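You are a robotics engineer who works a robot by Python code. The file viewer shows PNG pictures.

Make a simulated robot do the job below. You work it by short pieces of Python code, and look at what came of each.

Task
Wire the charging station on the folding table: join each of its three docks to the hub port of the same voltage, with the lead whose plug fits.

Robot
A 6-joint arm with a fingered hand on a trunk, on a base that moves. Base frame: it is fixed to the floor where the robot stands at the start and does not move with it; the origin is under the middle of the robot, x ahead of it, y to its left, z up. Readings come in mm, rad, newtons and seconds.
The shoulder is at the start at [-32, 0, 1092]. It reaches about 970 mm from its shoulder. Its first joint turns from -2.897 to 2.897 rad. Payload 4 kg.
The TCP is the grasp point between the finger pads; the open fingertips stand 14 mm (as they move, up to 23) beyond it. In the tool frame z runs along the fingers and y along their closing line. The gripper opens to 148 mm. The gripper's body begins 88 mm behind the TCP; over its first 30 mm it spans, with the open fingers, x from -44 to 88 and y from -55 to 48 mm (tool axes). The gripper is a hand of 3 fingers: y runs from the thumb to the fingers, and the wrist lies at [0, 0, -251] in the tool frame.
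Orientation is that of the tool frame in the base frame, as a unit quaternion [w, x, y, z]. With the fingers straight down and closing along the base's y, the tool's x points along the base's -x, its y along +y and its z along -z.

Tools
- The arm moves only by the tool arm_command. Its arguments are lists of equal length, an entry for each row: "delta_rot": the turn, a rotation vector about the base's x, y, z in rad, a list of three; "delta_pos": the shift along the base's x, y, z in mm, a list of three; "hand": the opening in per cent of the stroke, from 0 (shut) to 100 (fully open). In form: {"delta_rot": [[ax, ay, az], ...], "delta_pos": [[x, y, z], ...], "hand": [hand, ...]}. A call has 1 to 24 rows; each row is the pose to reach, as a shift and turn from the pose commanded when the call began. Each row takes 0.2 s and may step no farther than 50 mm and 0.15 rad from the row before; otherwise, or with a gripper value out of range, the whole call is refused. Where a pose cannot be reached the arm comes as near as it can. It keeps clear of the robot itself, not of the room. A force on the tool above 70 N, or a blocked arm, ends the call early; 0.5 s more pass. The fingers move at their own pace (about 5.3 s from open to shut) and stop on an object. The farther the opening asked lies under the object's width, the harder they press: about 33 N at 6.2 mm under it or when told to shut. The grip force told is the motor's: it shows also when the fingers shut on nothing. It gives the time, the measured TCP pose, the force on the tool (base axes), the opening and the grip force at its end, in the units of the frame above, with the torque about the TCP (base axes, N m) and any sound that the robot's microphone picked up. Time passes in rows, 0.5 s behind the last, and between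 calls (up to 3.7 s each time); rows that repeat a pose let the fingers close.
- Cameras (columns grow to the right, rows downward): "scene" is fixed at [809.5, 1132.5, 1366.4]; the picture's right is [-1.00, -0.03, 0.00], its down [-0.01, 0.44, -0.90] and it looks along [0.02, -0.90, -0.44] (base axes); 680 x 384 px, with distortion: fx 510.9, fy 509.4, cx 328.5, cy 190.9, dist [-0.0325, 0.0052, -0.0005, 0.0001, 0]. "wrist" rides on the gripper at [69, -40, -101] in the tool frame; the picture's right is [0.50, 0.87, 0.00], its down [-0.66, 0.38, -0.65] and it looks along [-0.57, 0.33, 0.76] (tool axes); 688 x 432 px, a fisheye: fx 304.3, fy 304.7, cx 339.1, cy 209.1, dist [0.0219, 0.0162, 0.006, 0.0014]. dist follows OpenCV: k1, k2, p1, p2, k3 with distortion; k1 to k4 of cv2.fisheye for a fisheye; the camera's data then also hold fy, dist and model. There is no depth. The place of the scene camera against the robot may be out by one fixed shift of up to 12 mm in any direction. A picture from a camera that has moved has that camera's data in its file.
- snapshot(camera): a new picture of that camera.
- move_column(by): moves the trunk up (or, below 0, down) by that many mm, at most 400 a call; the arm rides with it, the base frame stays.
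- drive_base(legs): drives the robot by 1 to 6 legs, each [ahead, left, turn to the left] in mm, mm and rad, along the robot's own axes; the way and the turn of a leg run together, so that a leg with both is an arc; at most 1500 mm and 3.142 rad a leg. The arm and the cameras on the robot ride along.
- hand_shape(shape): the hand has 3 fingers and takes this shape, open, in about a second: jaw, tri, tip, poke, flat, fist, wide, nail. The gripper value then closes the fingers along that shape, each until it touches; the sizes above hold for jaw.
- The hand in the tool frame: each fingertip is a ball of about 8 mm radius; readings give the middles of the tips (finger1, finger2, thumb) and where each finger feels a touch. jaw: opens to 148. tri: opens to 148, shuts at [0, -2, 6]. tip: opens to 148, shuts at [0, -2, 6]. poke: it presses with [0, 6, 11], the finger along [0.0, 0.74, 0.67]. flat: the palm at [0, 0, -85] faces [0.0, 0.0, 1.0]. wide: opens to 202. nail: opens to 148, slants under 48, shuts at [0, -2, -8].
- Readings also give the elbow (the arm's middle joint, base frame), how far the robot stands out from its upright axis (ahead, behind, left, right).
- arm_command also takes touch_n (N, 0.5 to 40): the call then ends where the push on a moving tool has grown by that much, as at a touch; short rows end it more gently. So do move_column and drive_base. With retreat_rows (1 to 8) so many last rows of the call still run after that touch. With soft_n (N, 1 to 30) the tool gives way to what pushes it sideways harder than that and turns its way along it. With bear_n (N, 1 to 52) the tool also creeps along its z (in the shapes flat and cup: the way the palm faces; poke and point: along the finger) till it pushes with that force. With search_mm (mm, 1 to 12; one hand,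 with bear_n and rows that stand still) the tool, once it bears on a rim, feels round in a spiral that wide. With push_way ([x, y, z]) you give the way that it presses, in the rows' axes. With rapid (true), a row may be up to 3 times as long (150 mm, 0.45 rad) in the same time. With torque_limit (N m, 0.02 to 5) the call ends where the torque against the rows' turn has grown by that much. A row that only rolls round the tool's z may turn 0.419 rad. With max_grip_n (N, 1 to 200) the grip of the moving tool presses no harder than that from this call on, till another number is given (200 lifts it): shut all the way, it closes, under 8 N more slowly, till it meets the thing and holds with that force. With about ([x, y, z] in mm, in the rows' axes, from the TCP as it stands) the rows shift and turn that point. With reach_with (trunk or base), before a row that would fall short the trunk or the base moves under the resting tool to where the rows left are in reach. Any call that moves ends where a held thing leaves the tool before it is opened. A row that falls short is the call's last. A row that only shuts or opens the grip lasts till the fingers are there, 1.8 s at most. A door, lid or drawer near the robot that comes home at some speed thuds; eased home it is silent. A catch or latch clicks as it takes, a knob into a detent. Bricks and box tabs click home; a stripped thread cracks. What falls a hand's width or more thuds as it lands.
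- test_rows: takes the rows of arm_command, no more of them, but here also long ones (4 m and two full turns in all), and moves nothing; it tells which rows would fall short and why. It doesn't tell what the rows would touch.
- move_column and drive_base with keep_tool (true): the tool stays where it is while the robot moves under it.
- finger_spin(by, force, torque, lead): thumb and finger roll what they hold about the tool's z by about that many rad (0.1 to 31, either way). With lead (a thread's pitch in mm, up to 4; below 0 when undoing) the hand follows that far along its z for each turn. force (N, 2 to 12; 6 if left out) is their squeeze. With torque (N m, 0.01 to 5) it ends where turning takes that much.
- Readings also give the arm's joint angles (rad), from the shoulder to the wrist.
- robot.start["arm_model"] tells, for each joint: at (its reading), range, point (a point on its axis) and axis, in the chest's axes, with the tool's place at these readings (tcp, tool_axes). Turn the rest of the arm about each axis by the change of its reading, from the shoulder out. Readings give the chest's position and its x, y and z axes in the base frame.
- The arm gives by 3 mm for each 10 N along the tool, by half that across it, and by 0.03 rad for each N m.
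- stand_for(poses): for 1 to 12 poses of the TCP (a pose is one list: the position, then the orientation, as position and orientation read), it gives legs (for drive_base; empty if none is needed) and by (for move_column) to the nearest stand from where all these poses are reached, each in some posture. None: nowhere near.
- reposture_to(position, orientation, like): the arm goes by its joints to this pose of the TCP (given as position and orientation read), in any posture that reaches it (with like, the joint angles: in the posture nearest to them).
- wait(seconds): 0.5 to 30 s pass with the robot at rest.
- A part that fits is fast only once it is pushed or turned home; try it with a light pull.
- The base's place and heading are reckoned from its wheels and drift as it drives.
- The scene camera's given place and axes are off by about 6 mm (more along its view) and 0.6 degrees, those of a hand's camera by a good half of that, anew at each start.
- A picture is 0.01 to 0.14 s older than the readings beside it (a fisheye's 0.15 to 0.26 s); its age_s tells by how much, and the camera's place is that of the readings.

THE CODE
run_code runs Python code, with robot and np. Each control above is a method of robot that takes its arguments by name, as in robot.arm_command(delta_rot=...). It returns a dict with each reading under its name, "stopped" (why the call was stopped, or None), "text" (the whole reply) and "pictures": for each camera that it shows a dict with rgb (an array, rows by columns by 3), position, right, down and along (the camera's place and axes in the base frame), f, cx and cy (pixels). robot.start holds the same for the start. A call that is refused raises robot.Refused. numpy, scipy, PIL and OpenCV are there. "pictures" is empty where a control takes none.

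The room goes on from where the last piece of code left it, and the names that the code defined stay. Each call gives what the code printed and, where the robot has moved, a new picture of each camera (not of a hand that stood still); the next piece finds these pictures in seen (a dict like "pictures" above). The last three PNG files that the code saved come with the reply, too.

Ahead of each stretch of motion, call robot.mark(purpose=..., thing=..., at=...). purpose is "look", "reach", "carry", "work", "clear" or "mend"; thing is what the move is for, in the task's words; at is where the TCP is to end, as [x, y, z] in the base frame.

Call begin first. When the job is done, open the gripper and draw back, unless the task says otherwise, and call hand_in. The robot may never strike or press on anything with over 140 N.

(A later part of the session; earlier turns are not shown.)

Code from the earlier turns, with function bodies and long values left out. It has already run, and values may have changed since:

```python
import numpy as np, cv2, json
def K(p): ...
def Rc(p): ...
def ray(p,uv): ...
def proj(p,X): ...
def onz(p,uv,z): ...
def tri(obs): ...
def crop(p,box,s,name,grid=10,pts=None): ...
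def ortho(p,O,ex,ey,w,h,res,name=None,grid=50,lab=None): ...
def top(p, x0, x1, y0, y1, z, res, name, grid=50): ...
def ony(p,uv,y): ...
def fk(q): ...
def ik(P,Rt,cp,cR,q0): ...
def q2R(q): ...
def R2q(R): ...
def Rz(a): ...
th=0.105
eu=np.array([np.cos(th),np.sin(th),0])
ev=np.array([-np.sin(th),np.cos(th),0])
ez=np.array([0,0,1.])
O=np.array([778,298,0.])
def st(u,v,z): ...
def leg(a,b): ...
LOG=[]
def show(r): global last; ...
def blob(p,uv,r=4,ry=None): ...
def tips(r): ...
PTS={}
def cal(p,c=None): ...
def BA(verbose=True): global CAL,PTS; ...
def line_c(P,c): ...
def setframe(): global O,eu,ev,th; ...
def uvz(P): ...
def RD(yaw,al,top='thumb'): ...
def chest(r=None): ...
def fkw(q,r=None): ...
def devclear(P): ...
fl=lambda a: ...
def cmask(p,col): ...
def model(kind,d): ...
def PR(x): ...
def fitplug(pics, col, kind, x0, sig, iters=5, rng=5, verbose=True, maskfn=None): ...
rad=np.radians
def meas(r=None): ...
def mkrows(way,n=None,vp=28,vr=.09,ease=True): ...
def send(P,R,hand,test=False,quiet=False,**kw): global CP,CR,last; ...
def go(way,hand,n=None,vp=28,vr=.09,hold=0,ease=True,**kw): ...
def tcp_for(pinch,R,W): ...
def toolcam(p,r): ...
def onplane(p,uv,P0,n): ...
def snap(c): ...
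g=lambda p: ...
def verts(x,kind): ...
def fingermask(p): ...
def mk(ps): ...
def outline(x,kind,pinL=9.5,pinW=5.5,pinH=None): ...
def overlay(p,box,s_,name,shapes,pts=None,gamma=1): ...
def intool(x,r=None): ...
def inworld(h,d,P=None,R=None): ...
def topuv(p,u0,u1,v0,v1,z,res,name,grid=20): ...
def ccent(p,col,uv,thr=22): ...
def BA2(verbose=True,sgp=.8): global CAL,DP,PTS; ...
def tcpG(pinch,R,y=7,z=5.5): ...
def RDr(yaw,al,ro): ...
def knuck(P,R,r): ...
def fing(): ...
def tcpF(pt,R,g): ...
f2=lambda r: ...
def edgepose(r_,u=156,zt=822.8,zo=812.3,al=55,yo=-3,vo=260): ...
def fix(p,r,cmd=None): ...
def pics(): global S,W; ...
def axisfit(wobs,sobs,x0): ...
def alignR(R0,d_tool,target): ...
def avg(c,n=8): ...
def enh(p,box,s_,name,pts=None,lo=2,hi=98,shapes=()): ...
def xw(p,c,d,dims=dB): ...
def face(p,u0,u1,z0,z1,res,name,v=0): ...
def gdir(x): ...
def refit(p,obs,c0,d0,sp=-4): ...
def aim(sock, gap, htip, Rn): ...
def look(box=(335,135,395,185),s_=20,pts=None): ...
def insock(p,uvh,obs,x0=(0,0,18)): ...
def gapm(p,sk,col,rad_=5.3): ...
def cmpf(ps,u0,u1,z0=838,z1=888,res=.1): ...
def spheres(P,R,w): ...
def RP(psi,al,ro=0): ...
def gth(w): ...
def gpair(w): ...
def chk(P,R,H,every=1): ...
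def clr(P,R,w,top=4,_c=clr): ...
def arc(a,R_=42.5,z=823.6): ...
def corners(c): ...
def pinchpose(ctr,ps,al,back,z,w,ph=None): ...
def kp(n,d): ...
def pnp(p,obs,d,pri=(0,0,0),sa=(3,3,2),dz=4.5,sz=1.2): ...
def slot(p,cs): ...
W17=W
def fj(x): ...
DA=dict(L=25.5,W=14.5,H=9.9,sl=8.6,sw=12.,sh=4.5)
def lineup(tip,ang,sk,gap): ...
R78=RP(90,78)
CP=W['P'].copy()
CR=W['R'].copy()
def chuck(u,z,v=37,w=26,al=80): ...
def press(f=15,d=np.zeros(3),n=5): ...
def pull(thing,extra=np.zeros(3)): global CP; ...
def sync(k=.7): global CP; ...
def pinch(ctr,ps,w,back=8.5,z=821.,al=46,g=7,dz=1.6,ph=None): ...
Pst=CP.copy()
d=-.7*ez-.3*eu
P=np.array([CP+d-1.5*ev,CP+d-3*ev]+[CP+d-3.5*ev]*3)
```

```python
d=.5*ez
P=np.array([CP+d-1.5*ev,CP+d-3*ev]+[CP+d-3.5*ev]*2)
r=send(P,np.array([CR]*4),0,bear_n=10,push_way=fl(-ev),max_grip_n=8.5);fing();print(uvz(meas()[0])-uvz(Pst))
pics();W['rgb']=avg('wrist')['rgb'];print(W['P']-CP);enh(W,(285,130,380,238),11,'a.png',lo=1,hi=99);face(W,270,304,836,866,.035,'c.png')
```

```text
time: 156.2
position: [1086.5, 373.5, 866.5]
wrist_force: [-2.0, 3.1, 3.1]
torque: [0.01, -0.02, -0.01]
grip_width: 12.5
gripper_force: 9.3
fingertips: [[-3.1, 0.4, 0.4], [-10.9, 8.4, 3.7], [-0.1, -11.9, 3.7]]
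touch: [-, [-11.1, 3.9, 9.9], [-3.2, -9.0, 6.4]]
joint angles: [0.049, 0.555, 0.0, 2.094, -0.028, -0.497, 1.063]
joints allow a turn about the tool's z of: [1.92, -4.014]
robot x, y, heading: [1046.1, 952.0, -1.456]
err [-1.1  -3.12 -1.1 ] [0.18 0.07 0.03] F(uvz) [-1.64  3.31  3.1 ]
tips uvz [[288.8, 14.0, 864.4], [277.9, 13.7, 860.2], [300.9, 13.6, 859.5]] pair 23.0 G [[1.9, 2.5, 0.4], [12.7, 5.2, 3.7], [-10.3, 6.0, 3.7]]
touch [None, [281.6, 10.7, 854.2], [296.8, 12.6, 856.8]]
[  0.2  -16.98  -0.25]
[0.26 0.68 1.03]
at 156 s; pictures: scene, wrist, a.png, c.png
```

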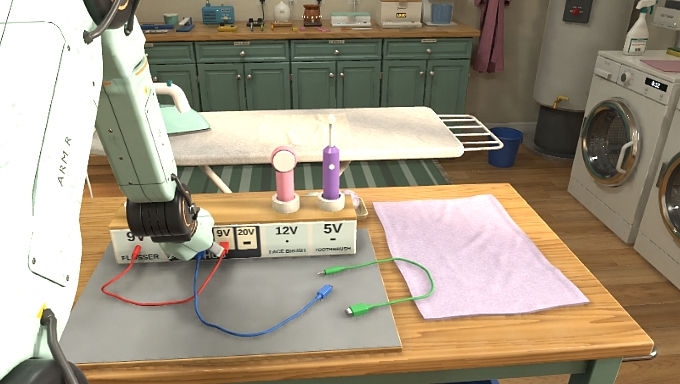

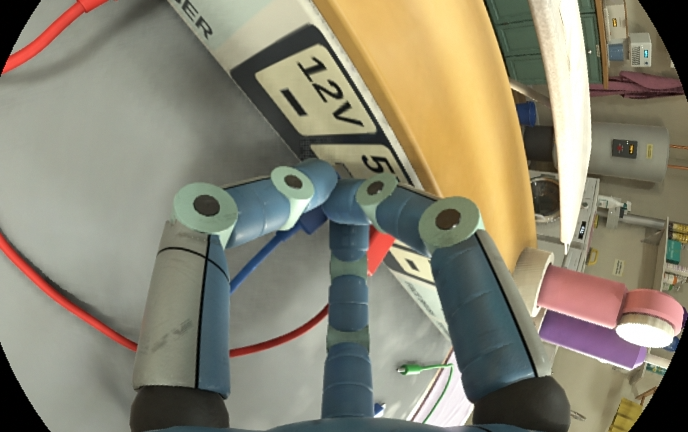

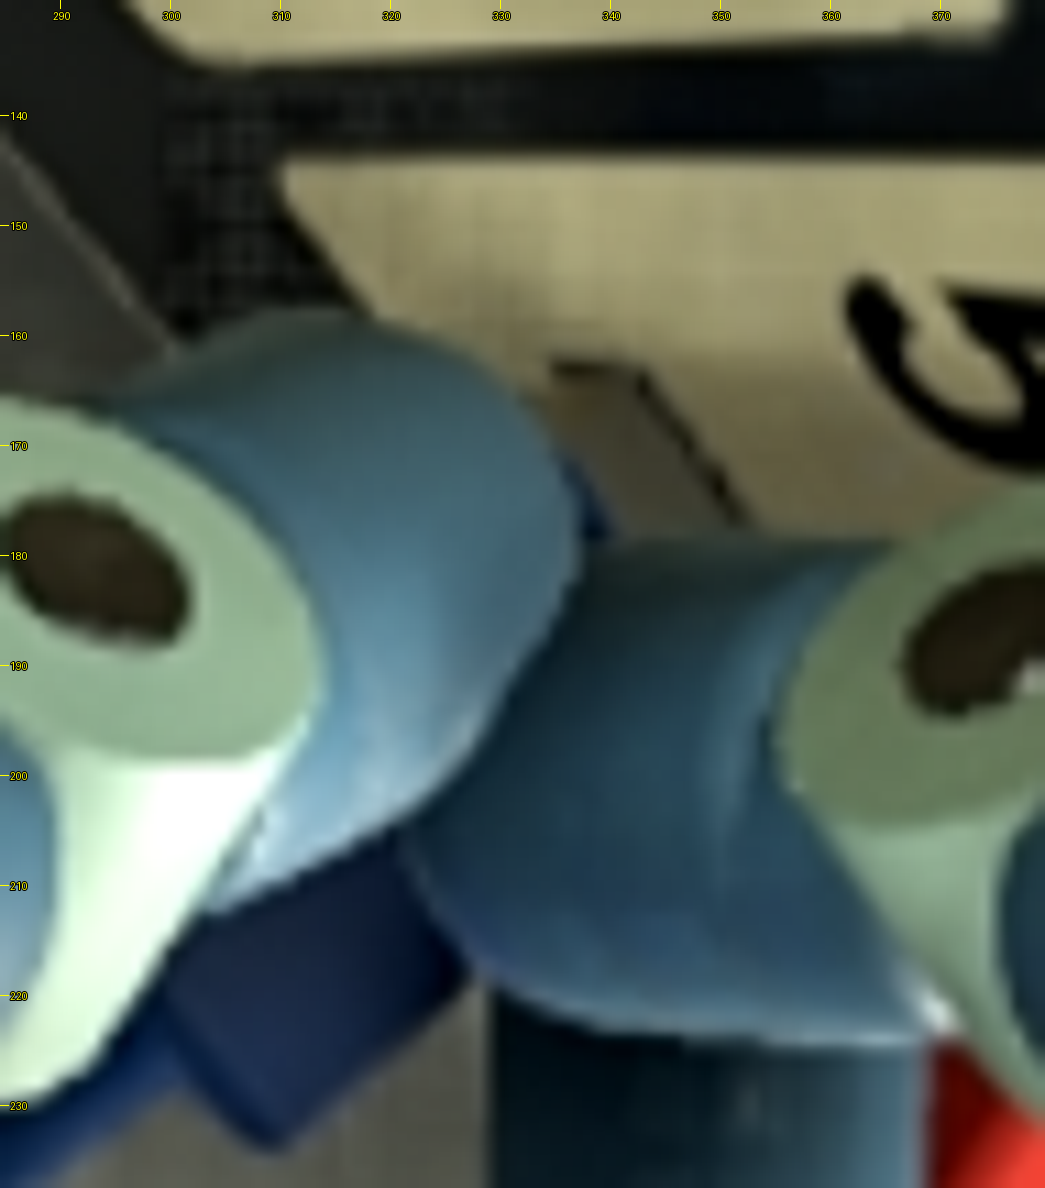

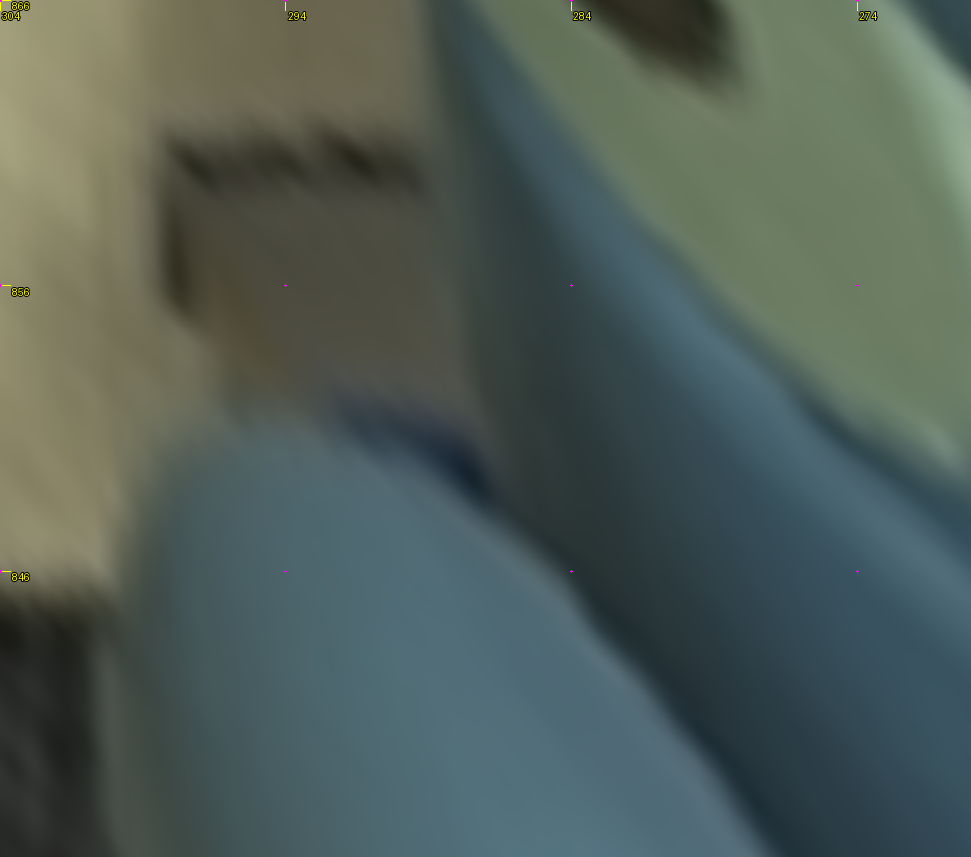

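```python
robot.mark(purpose='mend',thing='blue lead USB plug in the hub 5V port',at=fl(st(289,43,866)))
CP=W['P']-1.7*ev-.8*ez+.6*eu
P=np.array([CP+3*ez+.7*ev,CP+6*ez+1.5*ev,CP+9*ez+3*ev,CP+11*ez+7*ev]);R=np.array([CR,CR,CR,RP(89,50)])
r=send(P,R,0,max_grip_n=7);fing()
pics();W['rgb']=avg('wrist')['rgb'];print(W['P']-CP);enh(W,(265,140,380,258),9,'a.png',lo=1,hi=99)
```

```text
time: 157.4
position: [1086.1, 377.8, 876.7]
wrist_force: [0.2, -0.6, 0.4]
torque: [-0.01, 0.02, 0.02]
grip_width: 3.3
gripper_force: 0.1
fingertips: [[3.1, 2.6, 5.7], [-12.3, 6.8, 6.2], [-0.5, -12.7, 6.0]]
joint angles: [0.056, 0.536, 0.0, 2.138, -0.058, -0.565, 1.082]
joints allow a turn about the tool's z of: [1.92, -4.014]
robot x, y, heading: [1046.1, 952.1, -1.456]
stopped in row 4: the held thing left the tool; the commanded pose is now the measured one
err [-0.65 -1.71 -1.03] [-0.12 -0.16 -0.09] F(uvz) [ 0.13 -0.62  0.4 ]
tips uvz [[289.9, 10.0, 876.1], [278.7, 17.0, 867.1], [301.5, 16.4, 867.7]] pair 22.8 G [[0.7, -4.0, 5.7], [12.0, 7.3, 6.2], [-10.7, 6.8, 6.0]]
[0.11 0.43 0.07]
at 157 s; pictures: scene, wrist, a.png
```

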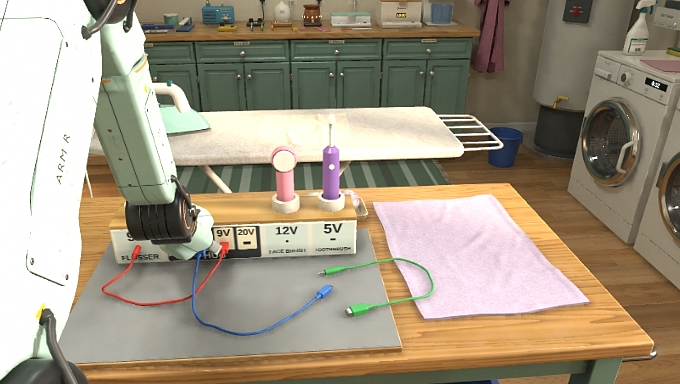

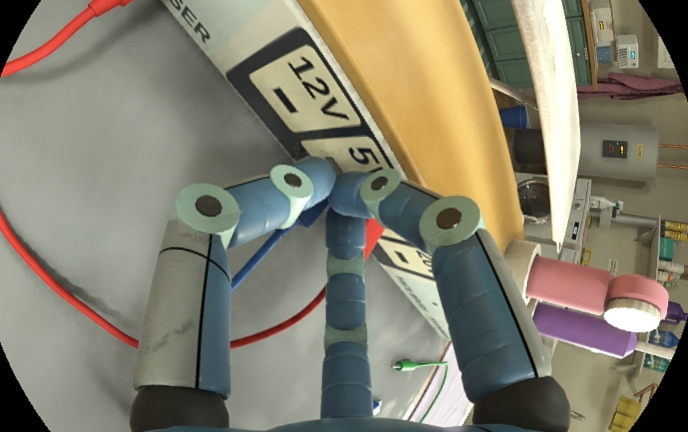

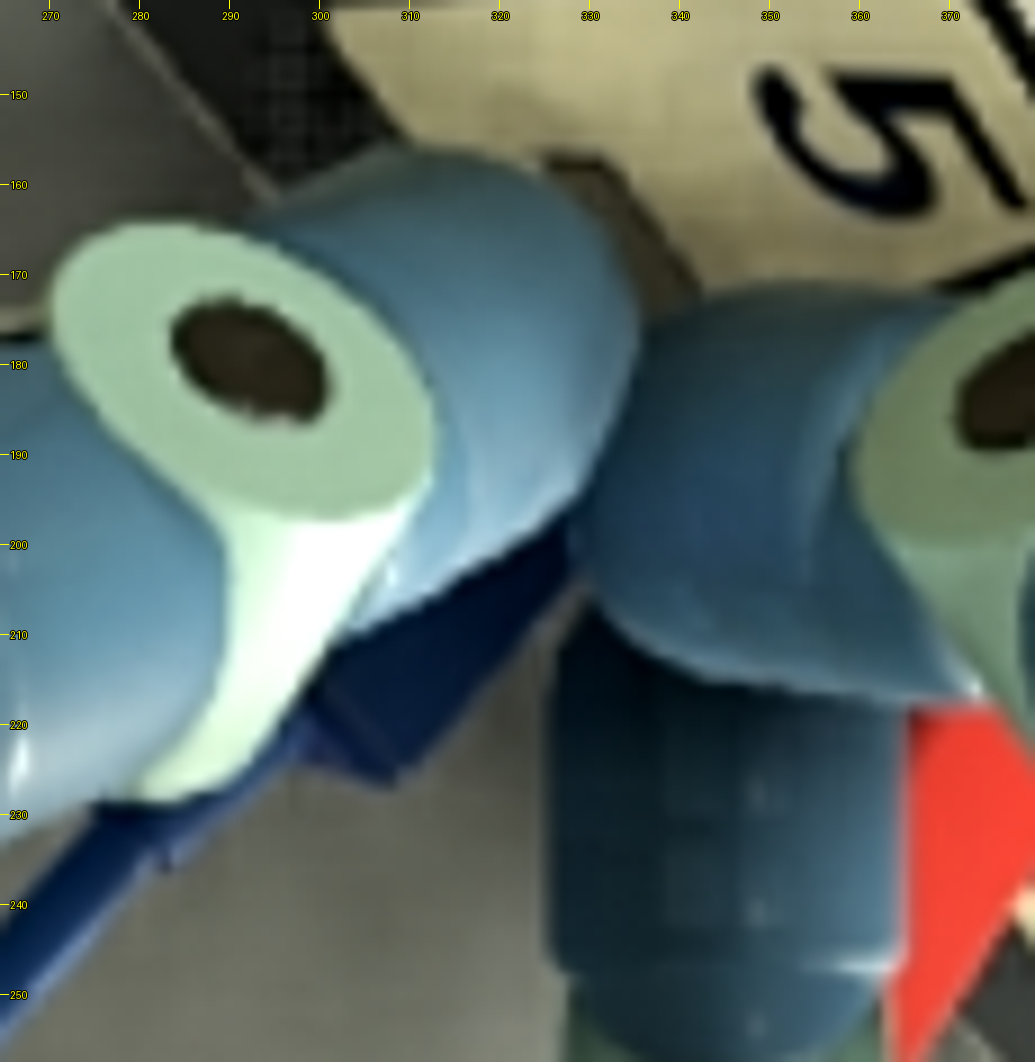

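```python
CP=W['P'].copy();CR=W['R'].copy()
Pb=tcpF(st(289,40,862),R78,[0,0,5])
P,R=mkrows([(st(289,34,876),RP(90,62)),(Pb,R78)],n=7);H=[0,0,20,22,22,22,22];chk(P,R,H,3)
r=send(P,R,H,max_grip_n=7);fing()
pics();W['rgb']=avg('wrist')['rgb'];print(W['P']-CP);enh(W,(285,110,390,225),9,'a.png',lo=1,hi=99)
```

```text
0 [290.  22. 877.] [ 0.06  0.55 -0.    2.17 -0.06 -0.66  1.08] 0.0 [(4.0, 'f1_0', 'station'), (11.1, 'th_0', 'station')]
3 [289.  37. 872.] [ 0.08  0.68 -0.    2.27 -0.08 -1.12  1.06] 0.0 [(10.1, 'f2_0', 'plug247'), (11.7, 'f2_1', 'plug247')]
6 [289.  45. 863.] [ 0.08  0.84 -0.    2.26 -0.08 -1.49  1.05] 0.0 [(9.3, 'f2_0', 'plug247'), (14.3, 'f2_1', 'plug247')]
time: 159.3
position: [1082.7, 405.9, 863.0]
wrist_force: [-0.1, 0.1, 1.2]
torque: [-0.01, 0.02, -0.02]
grip_width: 22.8
gripper_force: 0.1
fingertips: [[16.0, 9.1, 5.6], [-16.8, 10.3, 6.4], [-0.8, -18.7, 5.5]]
joint angles: [0.08, 0.84, 0.0, 2.269, -0.075, -1.484, 1.047]
joints allow a turn about the tool's z of: [1.92, -4.014]
robot x, y, heading: [1046.1, 952.1, -1.456]
err [ 1.52  0.48 -0.04] [ 0.1   0.22 -0.13] F(uvz) [-0.09  0.11  1.2 ]
tips uvz [[290.7, 35.9, 879.8], [273.2, 40.9, 852.5], [306.3, 41.9, 852.0]] pair 33.1 G [[-0.1, -18.4, 5.6], [17.3, 9.4, 6.4], [-15.8, 10.0, 5.5]]
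[ 0.67  1.43 -0.43]
at 159 s; pictures: scene, wrist, a.png
```

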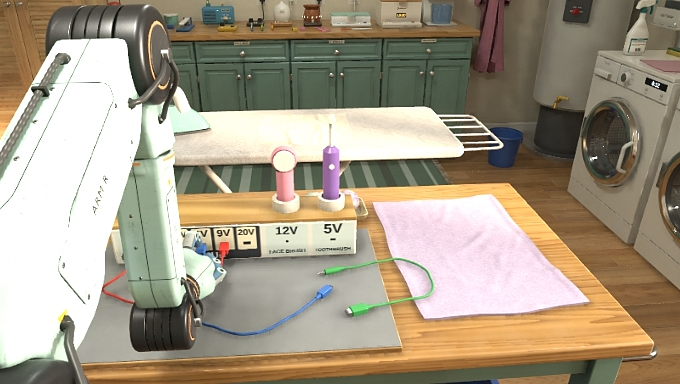

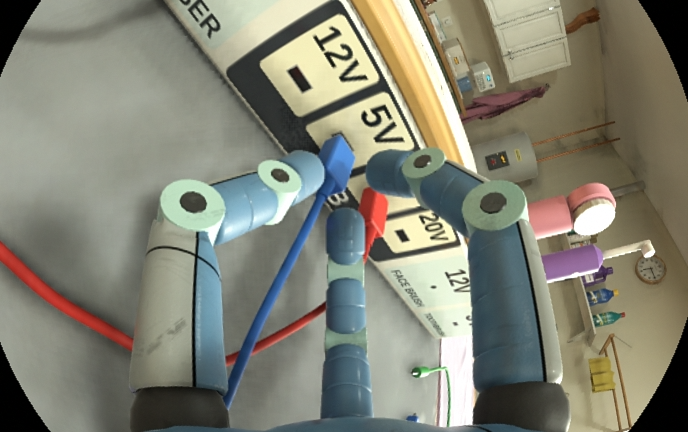

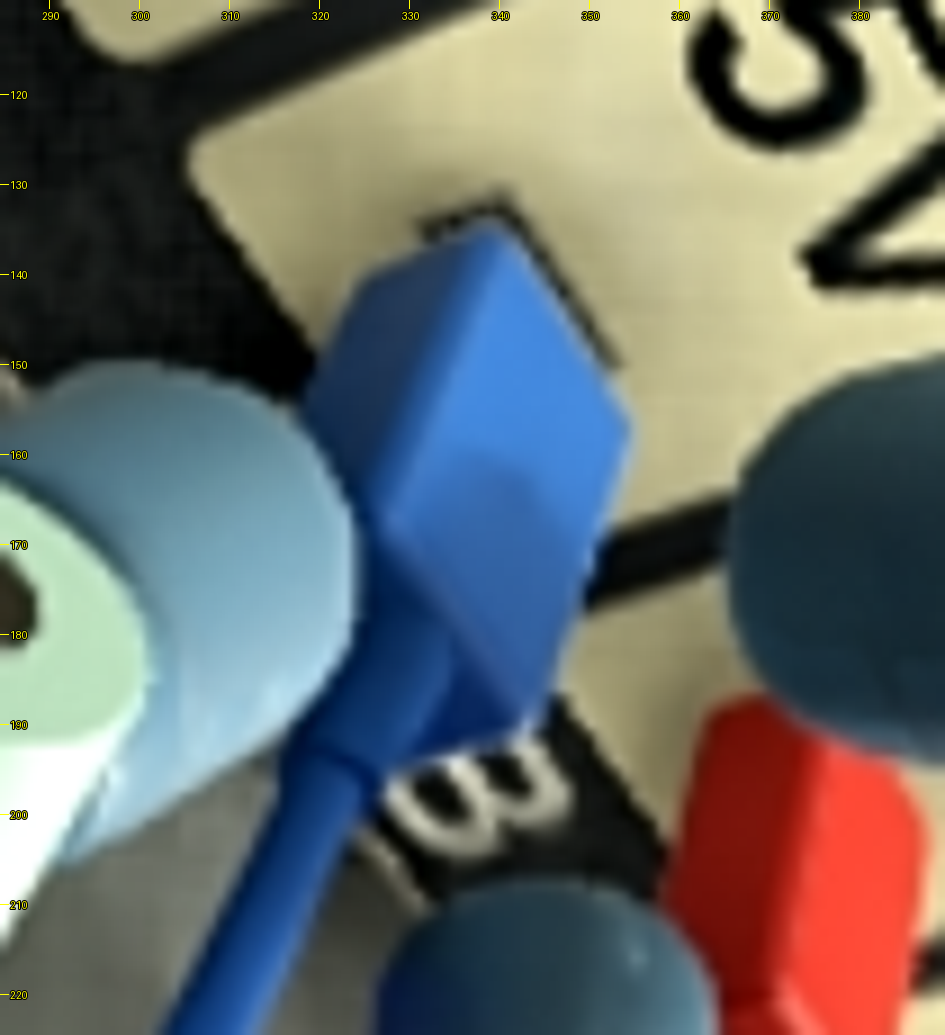

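```python
sk=onplane(cal(W),(342,142.5),O,ev);print(uvz(sk),uvz(onplane(cal(W),(321,197),O+42*ev,ev)),uvz(onplane(cal(W),(336,179),O+32*ev,ev)))
robot.mark(purpose='reach',thing='blue lead USB plug in the hub 5V port',at=fl(st(289,44,853)))
r=chuck(uvz(sk)[0],uvz(sk)[2]-.3,v=39,w=22)
F=np.array([eu,ev,ez])@r['wrist_force']
if r['grip_width']<4 and abs(F[0])<3 and abs(F[2])<3:
    robot.mark(purpose='work',thing='blue lead USB plug into the hub 5V port',at=fl(CP-6*ev))
    r=press(15,.3*F[0]*eu+.3*F[2]*ez,n=6)
pics();W['rgb']=avg('wrist')['rgb'];crop(W,(280,100,420,240),8,'b.png');face(W,264,314,830,880,.06,'c.png')
```

```text
[290.26  -0.   852.55] [291.38  42.   850.99] [290.97  32.   856.21]
time: 162.0
position: [1080.9, 405.9, 852.9]
wrist_force: [-2.3, 1.6, -1.5]
mean force: [-1.38, 2.25, 0.07]
torque: [0.06, 0.01, -0.05]
grip_width: 0.0
gripper_force: 6.7
fingertips: [[4.1, 2.3, 5.2], [-8.3, 6.1, 7.3], [-0.8, -8.4, 6.2]]
touch: [[0.3, 1.0, 7.1], [-5.2, 4.1, 11.1], [-2.3, -2.5, 6.5]]
joint angles: [0.079, 0.894, 0.0, 2.241, -0.072, -1.545, 1.051]
joints allow a turn about the tool's z of: [1.92, -4.014]
robot x, y, heading: [1046.1, 952.1, -1.456]
err [-1.17  2.3  -0.52] [ 0.25  0.13 -0.19] F(uvz) [-2.1   1.85 -1.5 ]
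tips uvz [[288.8, 39.4, 856.6], [279.3, 39.0, 847.5], [295.6, 40.1, 847.0]] pair 16.4 G [[-0.1, -4.7, 5.2], [9.4, 4.1, 7.3], [-6.9, 4.9, 6.2]]
touch [[288.0, 38.3, 852.4], [282.6, 34.9, 848.5], [289.8, 39.6, 848.6]]
time: 163.8
position: [1083.9, 400.6, 852.3]
wrist_force: [-2.4, 15.1, 0.7]
mean force: [-2.81, 11.83, 0.09]
torque: [0.06, 0.01, -0.05]
grip_width: 0.0
gripper_force: 7.1
fingertips: [[4.1, 2.3, 5.2], [-8.3, 6.1, 7.3], [-0.8, -8.4, 6.2]]
touch: [[0.9, 0.2, 7.9], [-6.1, 6.0, 11.9], [-2.5, -3.5, 6.0]]
joint angles: [0.075, 0.894, 0.0, 2.222, -0.066, -1.52, 1.052]
joints allow a turn about the tool's z of: [1.92, -4.014]
robot x, y, heading: [1046.1, 952.2, -1.456]
heard: snap
err [ 1.78  3.03 -0.67] [ 0.34 -0.07 -0.35] F(uvz) [-0.67 15.27  0.7 ]
tips uvz [[291.2, 33.8, 856.0], [281.7, 33.4, 846.9], [298.0, 34.5, 846.4]] pair 16.4 G [[-0.1, -4.7, 5.2], [9.4, 4.1, 7.3], [-6.9, 4.9, 6.2]]
touch [[291.4, 31.9, 851.7], [282.8, 28.5, 847.9], [292.9, 34.6, 847.4]]
at 164 s; pictures: scene, wrist, b.png, c.png
```

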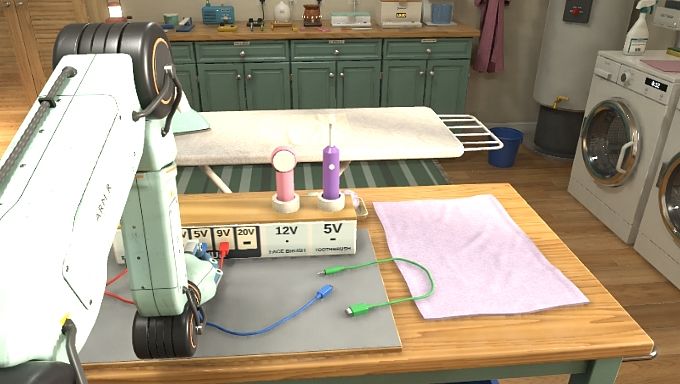

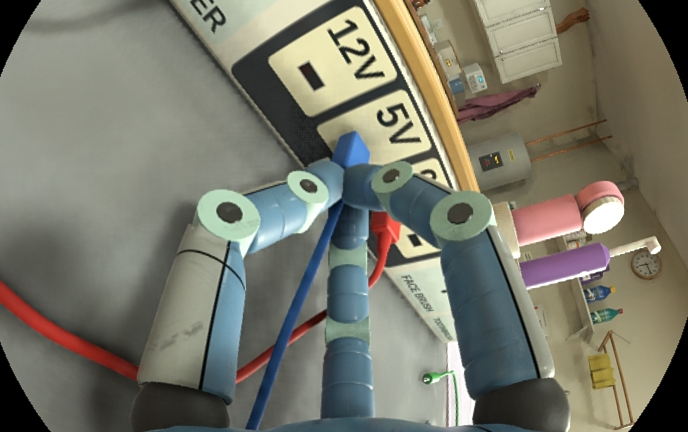

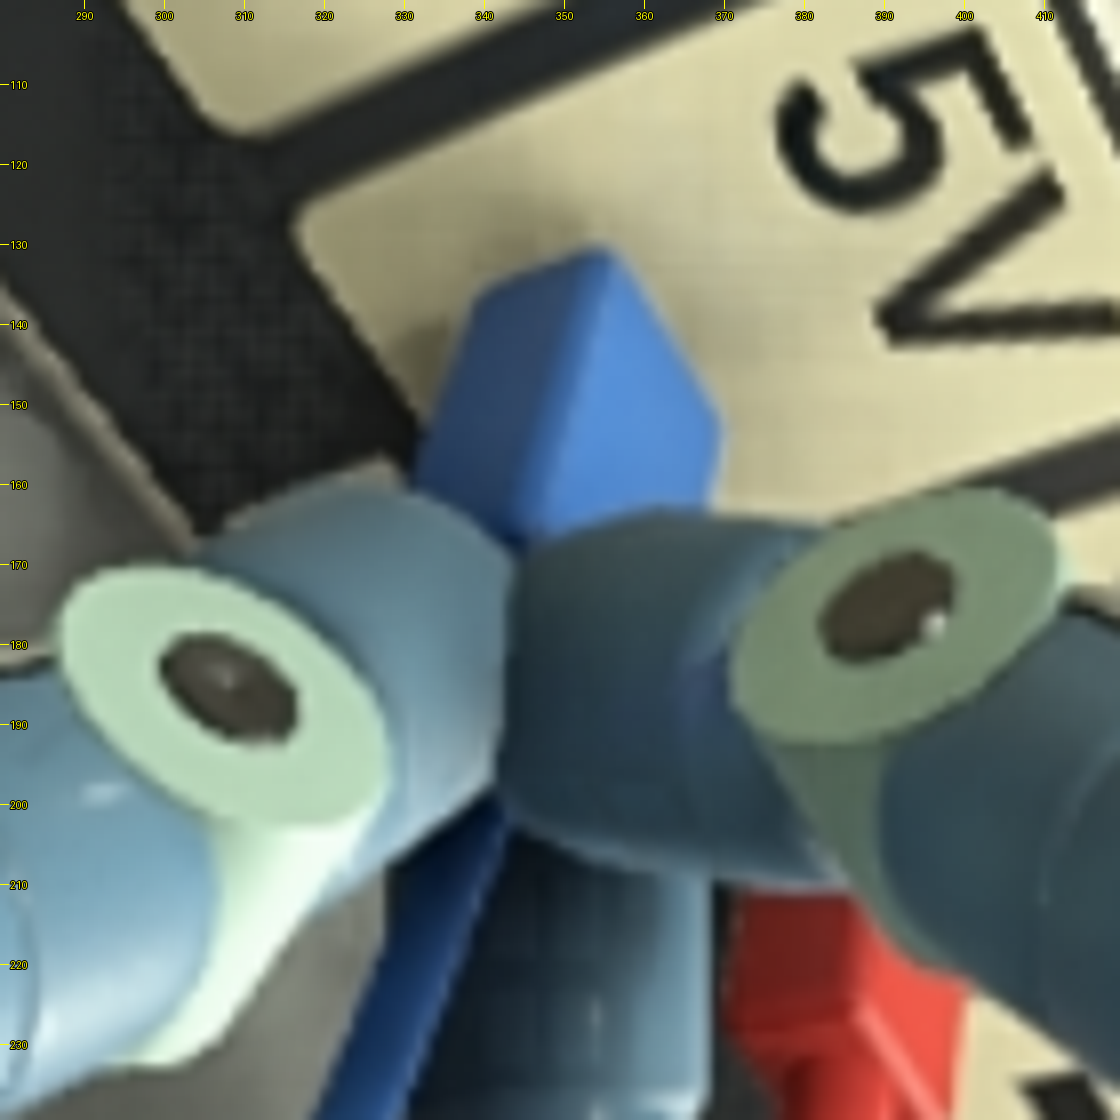

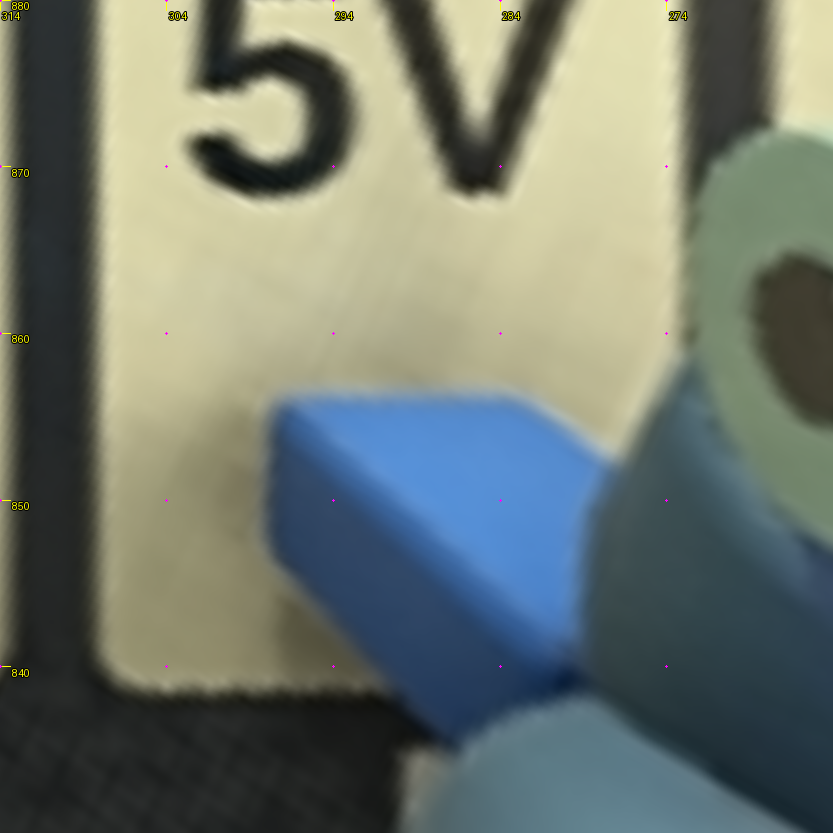

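```python
W19=W;r=pull('blue USB plug in the hub 5V port',extra=-.7*ev+.7*ez)
pics();W['rgb']=avg('wrist')['rgb'];cmpf((W19,W),264,314,830,880)
S['rgb']=avg('scene')['rgb'];topuv(S,-140,260,0,290,818.5,.35,'b.png');S20=S
print([(j['range']) for j in robot.start['arm_model']['joints']] if 'joints' in robot.start['arm_model'] else robot.start['arm_model'])
cp,cR=chest();print(uvz(cp))
q0=np.array(last['joint angles'] if 'joint angles' in last else last['joint_angles'])
for du in (0,-150,-300):
  for (u,v) in ((42,70),(7,165)):
    for al in (35,46):
        q=q0.copy()
        for ps in range(90,200,15):
            R=RP(ps,al);P=tcpF(st(u,v,821),R,gpair(20));q,e=ik(P,R,cp+du*eu,cR,q)
        print(du,u,v,al,q.round(2),round(e,1))
```

```text
time: 165.2
position: [1083.0, 401.6, 853.6]
wrist_force: [1.7, -4.8, -0.2]
mean force: [1.06, -3.74, 0.94]
torque: [0.0, 0.0, -0.01]
grip_width: 0.0
gripper_force: 6.9
fingertips: [[4.1, 2.3, 5.2], [-8.3, 6.1, 7.3], [-0.8, -8.4, 6.2]]
touch: [[0.8, 0.9, 7.4], [-5.3, 2.0, 6.7], [-1.2, -3.5, 7.2]]
joint angles: [0.079, 0.894, 0.0, 2.231, -0.073, -1.538, 1.051]
joints allow a turn about the tool's z of: [1.92, -4.014]
robot x, y, heading: [1046.1, 952.0, -1.456]
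err [-0.68 -0.89  0.6 ] [-0.28 -0.07  0.3 ] F(uvz) [ 1.15 -4.96 -0.2 ]
tips uvz [[290.4, 34.9, 857.3], [280.9, 34.4, 848.2], [297.3, 35.6, 847.7]] pair 16.4 G [[-0.1, -4.7, 5.2], [9.4, 4.1, 7.3], [-6.9, 4.9, 6.2]]
touch [[290.0, 33.4, 853.4], [286.0, 34.9, 848.9], [292.8, 34.3, 849.6]]
{'at': [0.41626, -0.02094, 0.0, 1.74742, 0.06702, 1.27025, -2.00224], 'range': [[-2.86234, 2.86234], [-1.46608, 2.05949], [0.0, 0.0], [0.03491, 2.56563], [-2.86234, 2.86234], [-2.00713, 2.00713], [-3.00197, 3.00197]], 'point': [[30.0, 0.0, -167.5], [30.0, 0.0, 0.0], [27.9, 1.0, 112.3], [57.6, -12.2, 375.1], [162.9, -58.8, 395.5], [375.2, -152.7, 359.1], [386.3, -152.7, 290.0]], 'axis': [[0.0, 0.0, -1.0], [0.4044, 0.9146, 0.0], [0.0, 0.0, 0.0], [0.4044, 0.9146, 0.0], [0.9035, -0.3995, -0.155], [0.413, 0.9083, 0.0661], [0.1582, 0.0, -0.9874]], 'slides': [False, False, False, False, False, False, False], 'tcp': [414.9, -152.7, 111.6], 'tool_axes': [[-0.9874, 0.0, -0.1582], [0.0, 1.0, -0.0001], [0.1582, 0.0, -0.9874]]}
[ 317.14  649.88 1096.9 ]
0 42 70 35 [ 0.61  1.29  0.    0.47 -2.67 -1.74  1.69] 0.0
0 42 70 46 [ 0.65  1.45  0.    0.21 -2.54 -1.95  1.75] 21.6
0 7 165 35 [ 0.74  1.05  0.    1.02 -2.73 -1.51  1.46] 0.0
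0 7 165 46 [ 0.76  1.24  0.    0.71 -2.66 -1.8   1.49] 0.0
-150 42 70 35 [ 0.42  0.96 -0.    1.16 -2.6  -1.34  1.68] 0.0
-150 42 70 46 [ 0.46  1.09 -0.    0.97 -2.51 -1.56  1.67] 0.0
-150 7 165 35 [ 0.54  0.81  0.    1.51 -2.62 -1.21  1.48] 0.0
-150 7 165 46 [ 0.58  0.93  0.    1.36 -2.56 -1.43  1.46] 0.0
-300 42 70 35 [ 0.19  0.84 -0.    1.4  -2.5  -1.13  1.78] 0.0
-300 42 70 46 [ 0.24  0.94  0.    1.29 -2.39 -1.32  1.7 ] 0.0
-300 7 165 35 [ 0.29  0.69 -0.    1.77 -2.47 -1.01  1.56] 0.0
-300 7 165 46 [ 0.35  0.79 -0.    1.67 -2.4  -1.2   1.49] 0.0
at 165 s; pictures: scene, wrist, a.png, b.png
```

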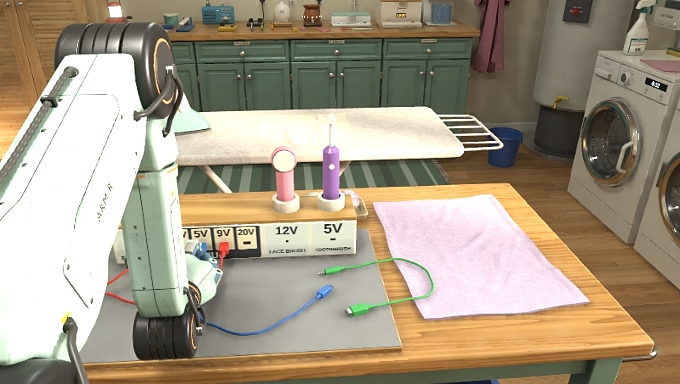

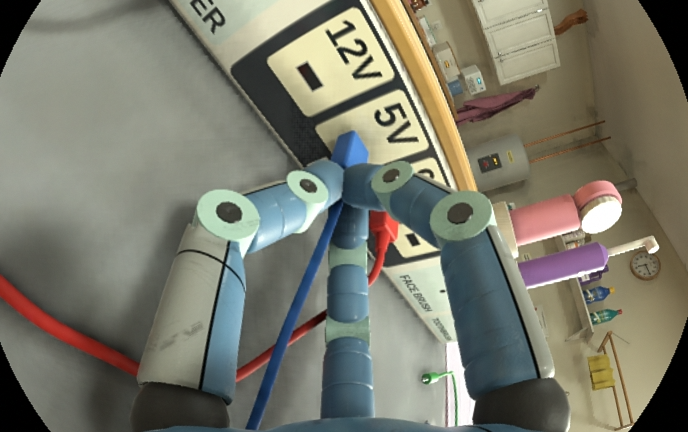

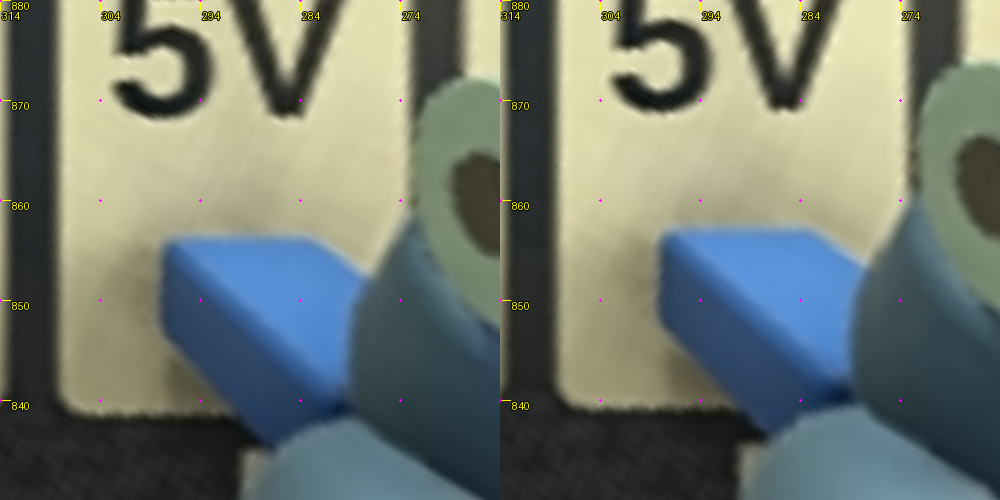

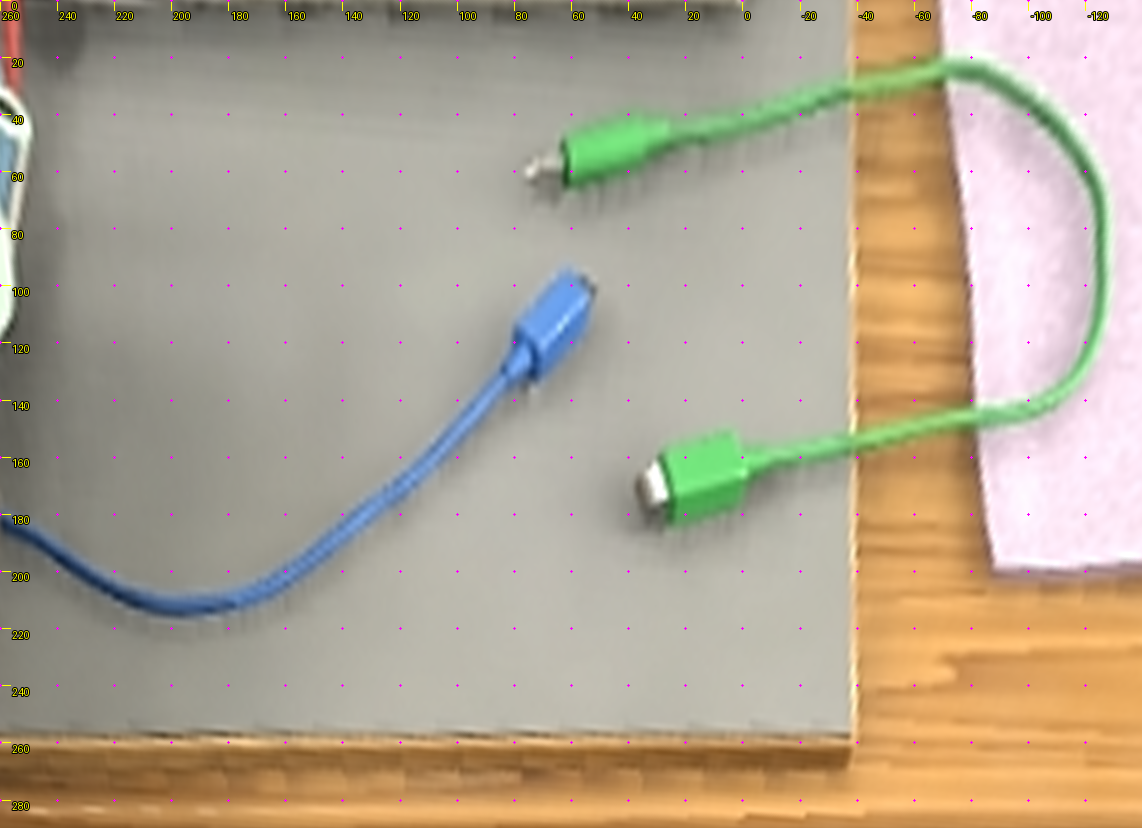

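```python
k=[k for k in last if 'heading' in k];print(k)
seenp=[]
for l in LOG:
    b=np.round(l[k[0]],2)
    if not seenp or np.abs(b-seenp[-1]).max()>5: seenp.append(b)
print(seenp)
xg=fitplug([S20,W17],'g','cyl',[*st(49,53,818.5),th+np.pi+rad(195),0,0,26,10.4,10.4],[5,5,.5,.3,.02,.02,1,1,1],rng=4);print(uvz(xg[:3]),np.degrees(xg[3]-th-np.pi))
xg=fitplug([S20],'g','cyl',xg,[5,5,.3,.3,.02,.02,1,1,1],rng=4);print(uvz(xg[:3]),np.degrees(xg[3]-th-np.pi))
for du in (-100,-160,-220):
    for (u,v,al,p1) in ((42,57,58,185),(7,165,46,197),(330,30,47,90),(330,42,80,90),(130,42,80,90),(43,42,80,90),(72,120,46,55)):
        q=q0.copy()
        for ps in np.linspace(90,p1,8):
            R=RP(ps,al);P=tcpF(st(u,v,821 if v>50 else 850),R,gpair(20));q,e=ik(P,R,cp+du*eu,cR,q)
        print(du,u,v,al,q.round(2),round(e,1))
for ps,v in ((170,51),(175,51),(180,51),(180,56),(185,56),(190,56)): print(ps,v,clr(tcpF(st(42,v,820.5),RP(ps,57),gpair(20)),RP(ps,57),20,3))
```

```text
['robot x, y, heading']
[array([294.5 , 932.  ,  -1.49]), array([1045.9 ,  952.1 ,   -1.46])]
g cyl [842.64 382.81 816.65] ypr [390.71  -1.08  -0.1 ] dims [25.98  9.53 10.4 ] n [18, 16] rms 1.53 sd [1.63 0.8  0.35] [1.83 1.59 1.15]
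[ 49.43  49.45 816.65] 204.20941853871687
g cyl [840.63 382.52 816.65] ypr [383.07  -1.13  -0.08] dims [25.95 10.4  10.4 ] n [17] rms 0.19 sd [2.03 1.02 0.3 ] [3.92 1.14 1.15]
[ 47.4   49.39 816.65] 196.56388434582215
-100 42 57 58 [ 0.58  1.33  0.    0.6  -2.32 -1.81  1.81] 0.0
-100 7 165 46 [ 0.64  1.01 -0.    1.18 -2.62 -1.55  1.44] 0.0
-100 330 30 47 [-0.26  0.57 -0.    2.09  0.45 -0.53  0.8 ] 0.0
-100 330 42 80 [-0.31  0.88  0.    2.2   0.31 -1.5   1.03] 0.0
-100 130 42 80 [ 0.25  0.88  0.    2.23 -0.24 -1.52  1.06] 0.0
-100 43 42 80 [ 0.46  0.9  -0.    2.13 -0.46 -1.45  1.1 ] 0.0
-100 72 120 46 [ 0.12  0.58 -0.    2.29  0.54 -0.69  0.99] 0.0
-160 42 57 58 [ 0.51  1.18  0.    0.91 -2.3  -1.65  1.73] 0.0
-160 7 165 46 [ 0.56  0.93  0.    1.37 -2.57 -1.43  1.45] 0.0
-160 330 30 47 [-0.39  0.6  -0.    2.02  0.69 -0.53  0.66] 0.0
-160 330 42 80 [-0.45  0.89  0.    2.13  0.46 -1.45  1.  ] 0.0
-160 130 42 80 [ 0.08  0.88  0.    2.26 -0.08 -1.54  1.05] 0.0
-160 43 42 80 [ 0.32  0.88  0.    2.2  -0.31 -1.5   1.06] 0.0
-160 72 120 46 [-0.04  0.57  0.    2.3   0.74 -0.72  0.94] 0.0
-220 42 57 58 [ 0.43  1.09 -0.    1.1  -2.25 -1.53  1.7 ] 0.0
-220 7 165 46 [ 0.47  0.86  0.    1.51 -2.52 -1.33  1.46] 0.0
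-220 330 30 47 [-0.51  0.65  0.    1.93  0.92 -0.54  0.5 ] 0.0
-220 330 42 80 [-0.58  0.92 -0.    2.04  0.59 -1.4   0.94] 0.0
-220 130 42 80 [-0.09  0.88  0.    2.25  0.09 -1.54  1.05] 0.0
-220 43 42 80 [ 0.16  0.88 -0.    2.25 -0.15 -1.54  1.05] 0.0
-220 72 120 46 [-0.21  0.58 -0.    2.27  0.94 -0.75  0.87] 0.0
170 51 [(4.8, 'f2_1', 'mat'), (4.8, 'th_1', 'mat'), (7.6, 'f2_m', 'mat')]
175 51 [(3.5, 'f2_2', 'station'), (4.8, 'f2_1', 'mat'), (4.8, 'th_1', 'mat')]
180 51 [(-2.0, 'f2_2', 'station'), (4.8, 'f2_1', 'mat'), (4.8, 'th_1', 'mat')]
180 56 [(2.8, 'f2_2', 'station'), (4.8, 'f2_1', 'mat'), (4.8, 'th_1', 'mat')]
185 56 [(-1.6, 'f2_2', 'station'), (4.8, 'f2_1', 'mat'), (4.8, 'th_1', 'mat')]
190 56 [(-5.2, 'f2_2', 'station'), (4.8, 'f2_1', 'mat'), (4.8, 'th_1', 'mat')]
at 165 s; pictures: none, as the robot has not moved
```

```python
PLUGGED=[407.5,247.5,288.8]
Ph=st(270,75,915);Rh=RP(100,58)
robot.mark(purpose='clear',thing='blue lead USB plug in the hub 5V port',at=fl(Ph))
Pc=CP.copy();Rc0=CR.copy()
P,R=mkrows([(st(289.5,47,878),RP(90,76)),(Ph,Rh)],n=8)
P=np.vstack([Pc,Pc+ev+ez,P]);R=np.concatenate([[Rc0,Rc0],R])
r=send(P,R,22)
robot.mark(purpose='reach',thing='green lead round plug',at=fl(st(42,52,850)))
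b0=np.array(last['robot x, y, heading']);Pm0=meas()[0]
r=robot.drive_base(legs=[[0,-150,0]]);last=r;LOG.append({k:v for k,v in r.items() if k!='pictures'});print(r['text'])
b1=np.array(r['robot x, y, heading']);dR=Rz(b1[2]-b0[2])
CP=np.r_[b1[:2],0]+dR@(CP-np.r_[b0[:2],0]);CR=dR@CR
pics();W['rgb']=avg('wrist')['rgb'];print(W['P']-CP);W21=W
crop(W,(250,0,600,330),4,'a.png',10,pts=proj(cal(W),[PTS[k] for k in('d5','d12','h20')]))
```

```text
time: 168.7
position: [1056.8, 434.8, 916.8]
wrist_force: [-0.7, -0.2, 0.9]
torque: [0.01, -0.01, 0.01]
grip_width: 22.6
gripper_force: 0.1
fingertips: [[16.7, 9.2, 6.0], [-17.1, 10.4, 6.6], [0.5, -18.9, 5.8]]
joint angles: [0.253, 0.449, 0.0, 2.353, -0.506, -0.869, 1.189]
joints allow a turn about the tool's z of: [1.745, -4.189]
robot x, y, heading: [1046.1, 952.1, -1.456]
err [-2.1   1.61  1.8 ] [-0.4   0.17  0.32] F(uvz) [-0.72 -0.12  0.9 ]
time: 170.9
position: [905.4, 415.3, 914.9]
orientation: [0.384, 0.812, -0.321, 0.301]
wrist_force: [-0.9, -1.0, -0.2]
torque: [0.01, -0.01, 0.04]
grip_width: 22.6
gripper_force: 0.1
shape: jaw
fingertips: [[16.7, 9.2, 6.0], [-17.1, 10.4, 6.6], [0.5, -18.9, 5.8]]
joint angles: [0.255, 0.449, 0.0, 2.354, -0.506, -0.871, 1.189]
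elbow: [870.5, 719.3, 1378.8]
trunk travel left (down, up): [-244.0, 72.0]
robot x, y, heading: [897.1, 924.4, -1.46]
stands out: [537.0, 295.0, 364.0, 260.0]
chest position: [888.9, 990.9, 1097.9]
chest axes: [[0.1141, -0.9808, -0.1579], [0.9933, 0.1155, 0.0003], [0.018, -0.1569, 0.9875]]
[-2.2  10.67 -0.1 ]
at 171 s; pictures: scene, wrist, a.png
```

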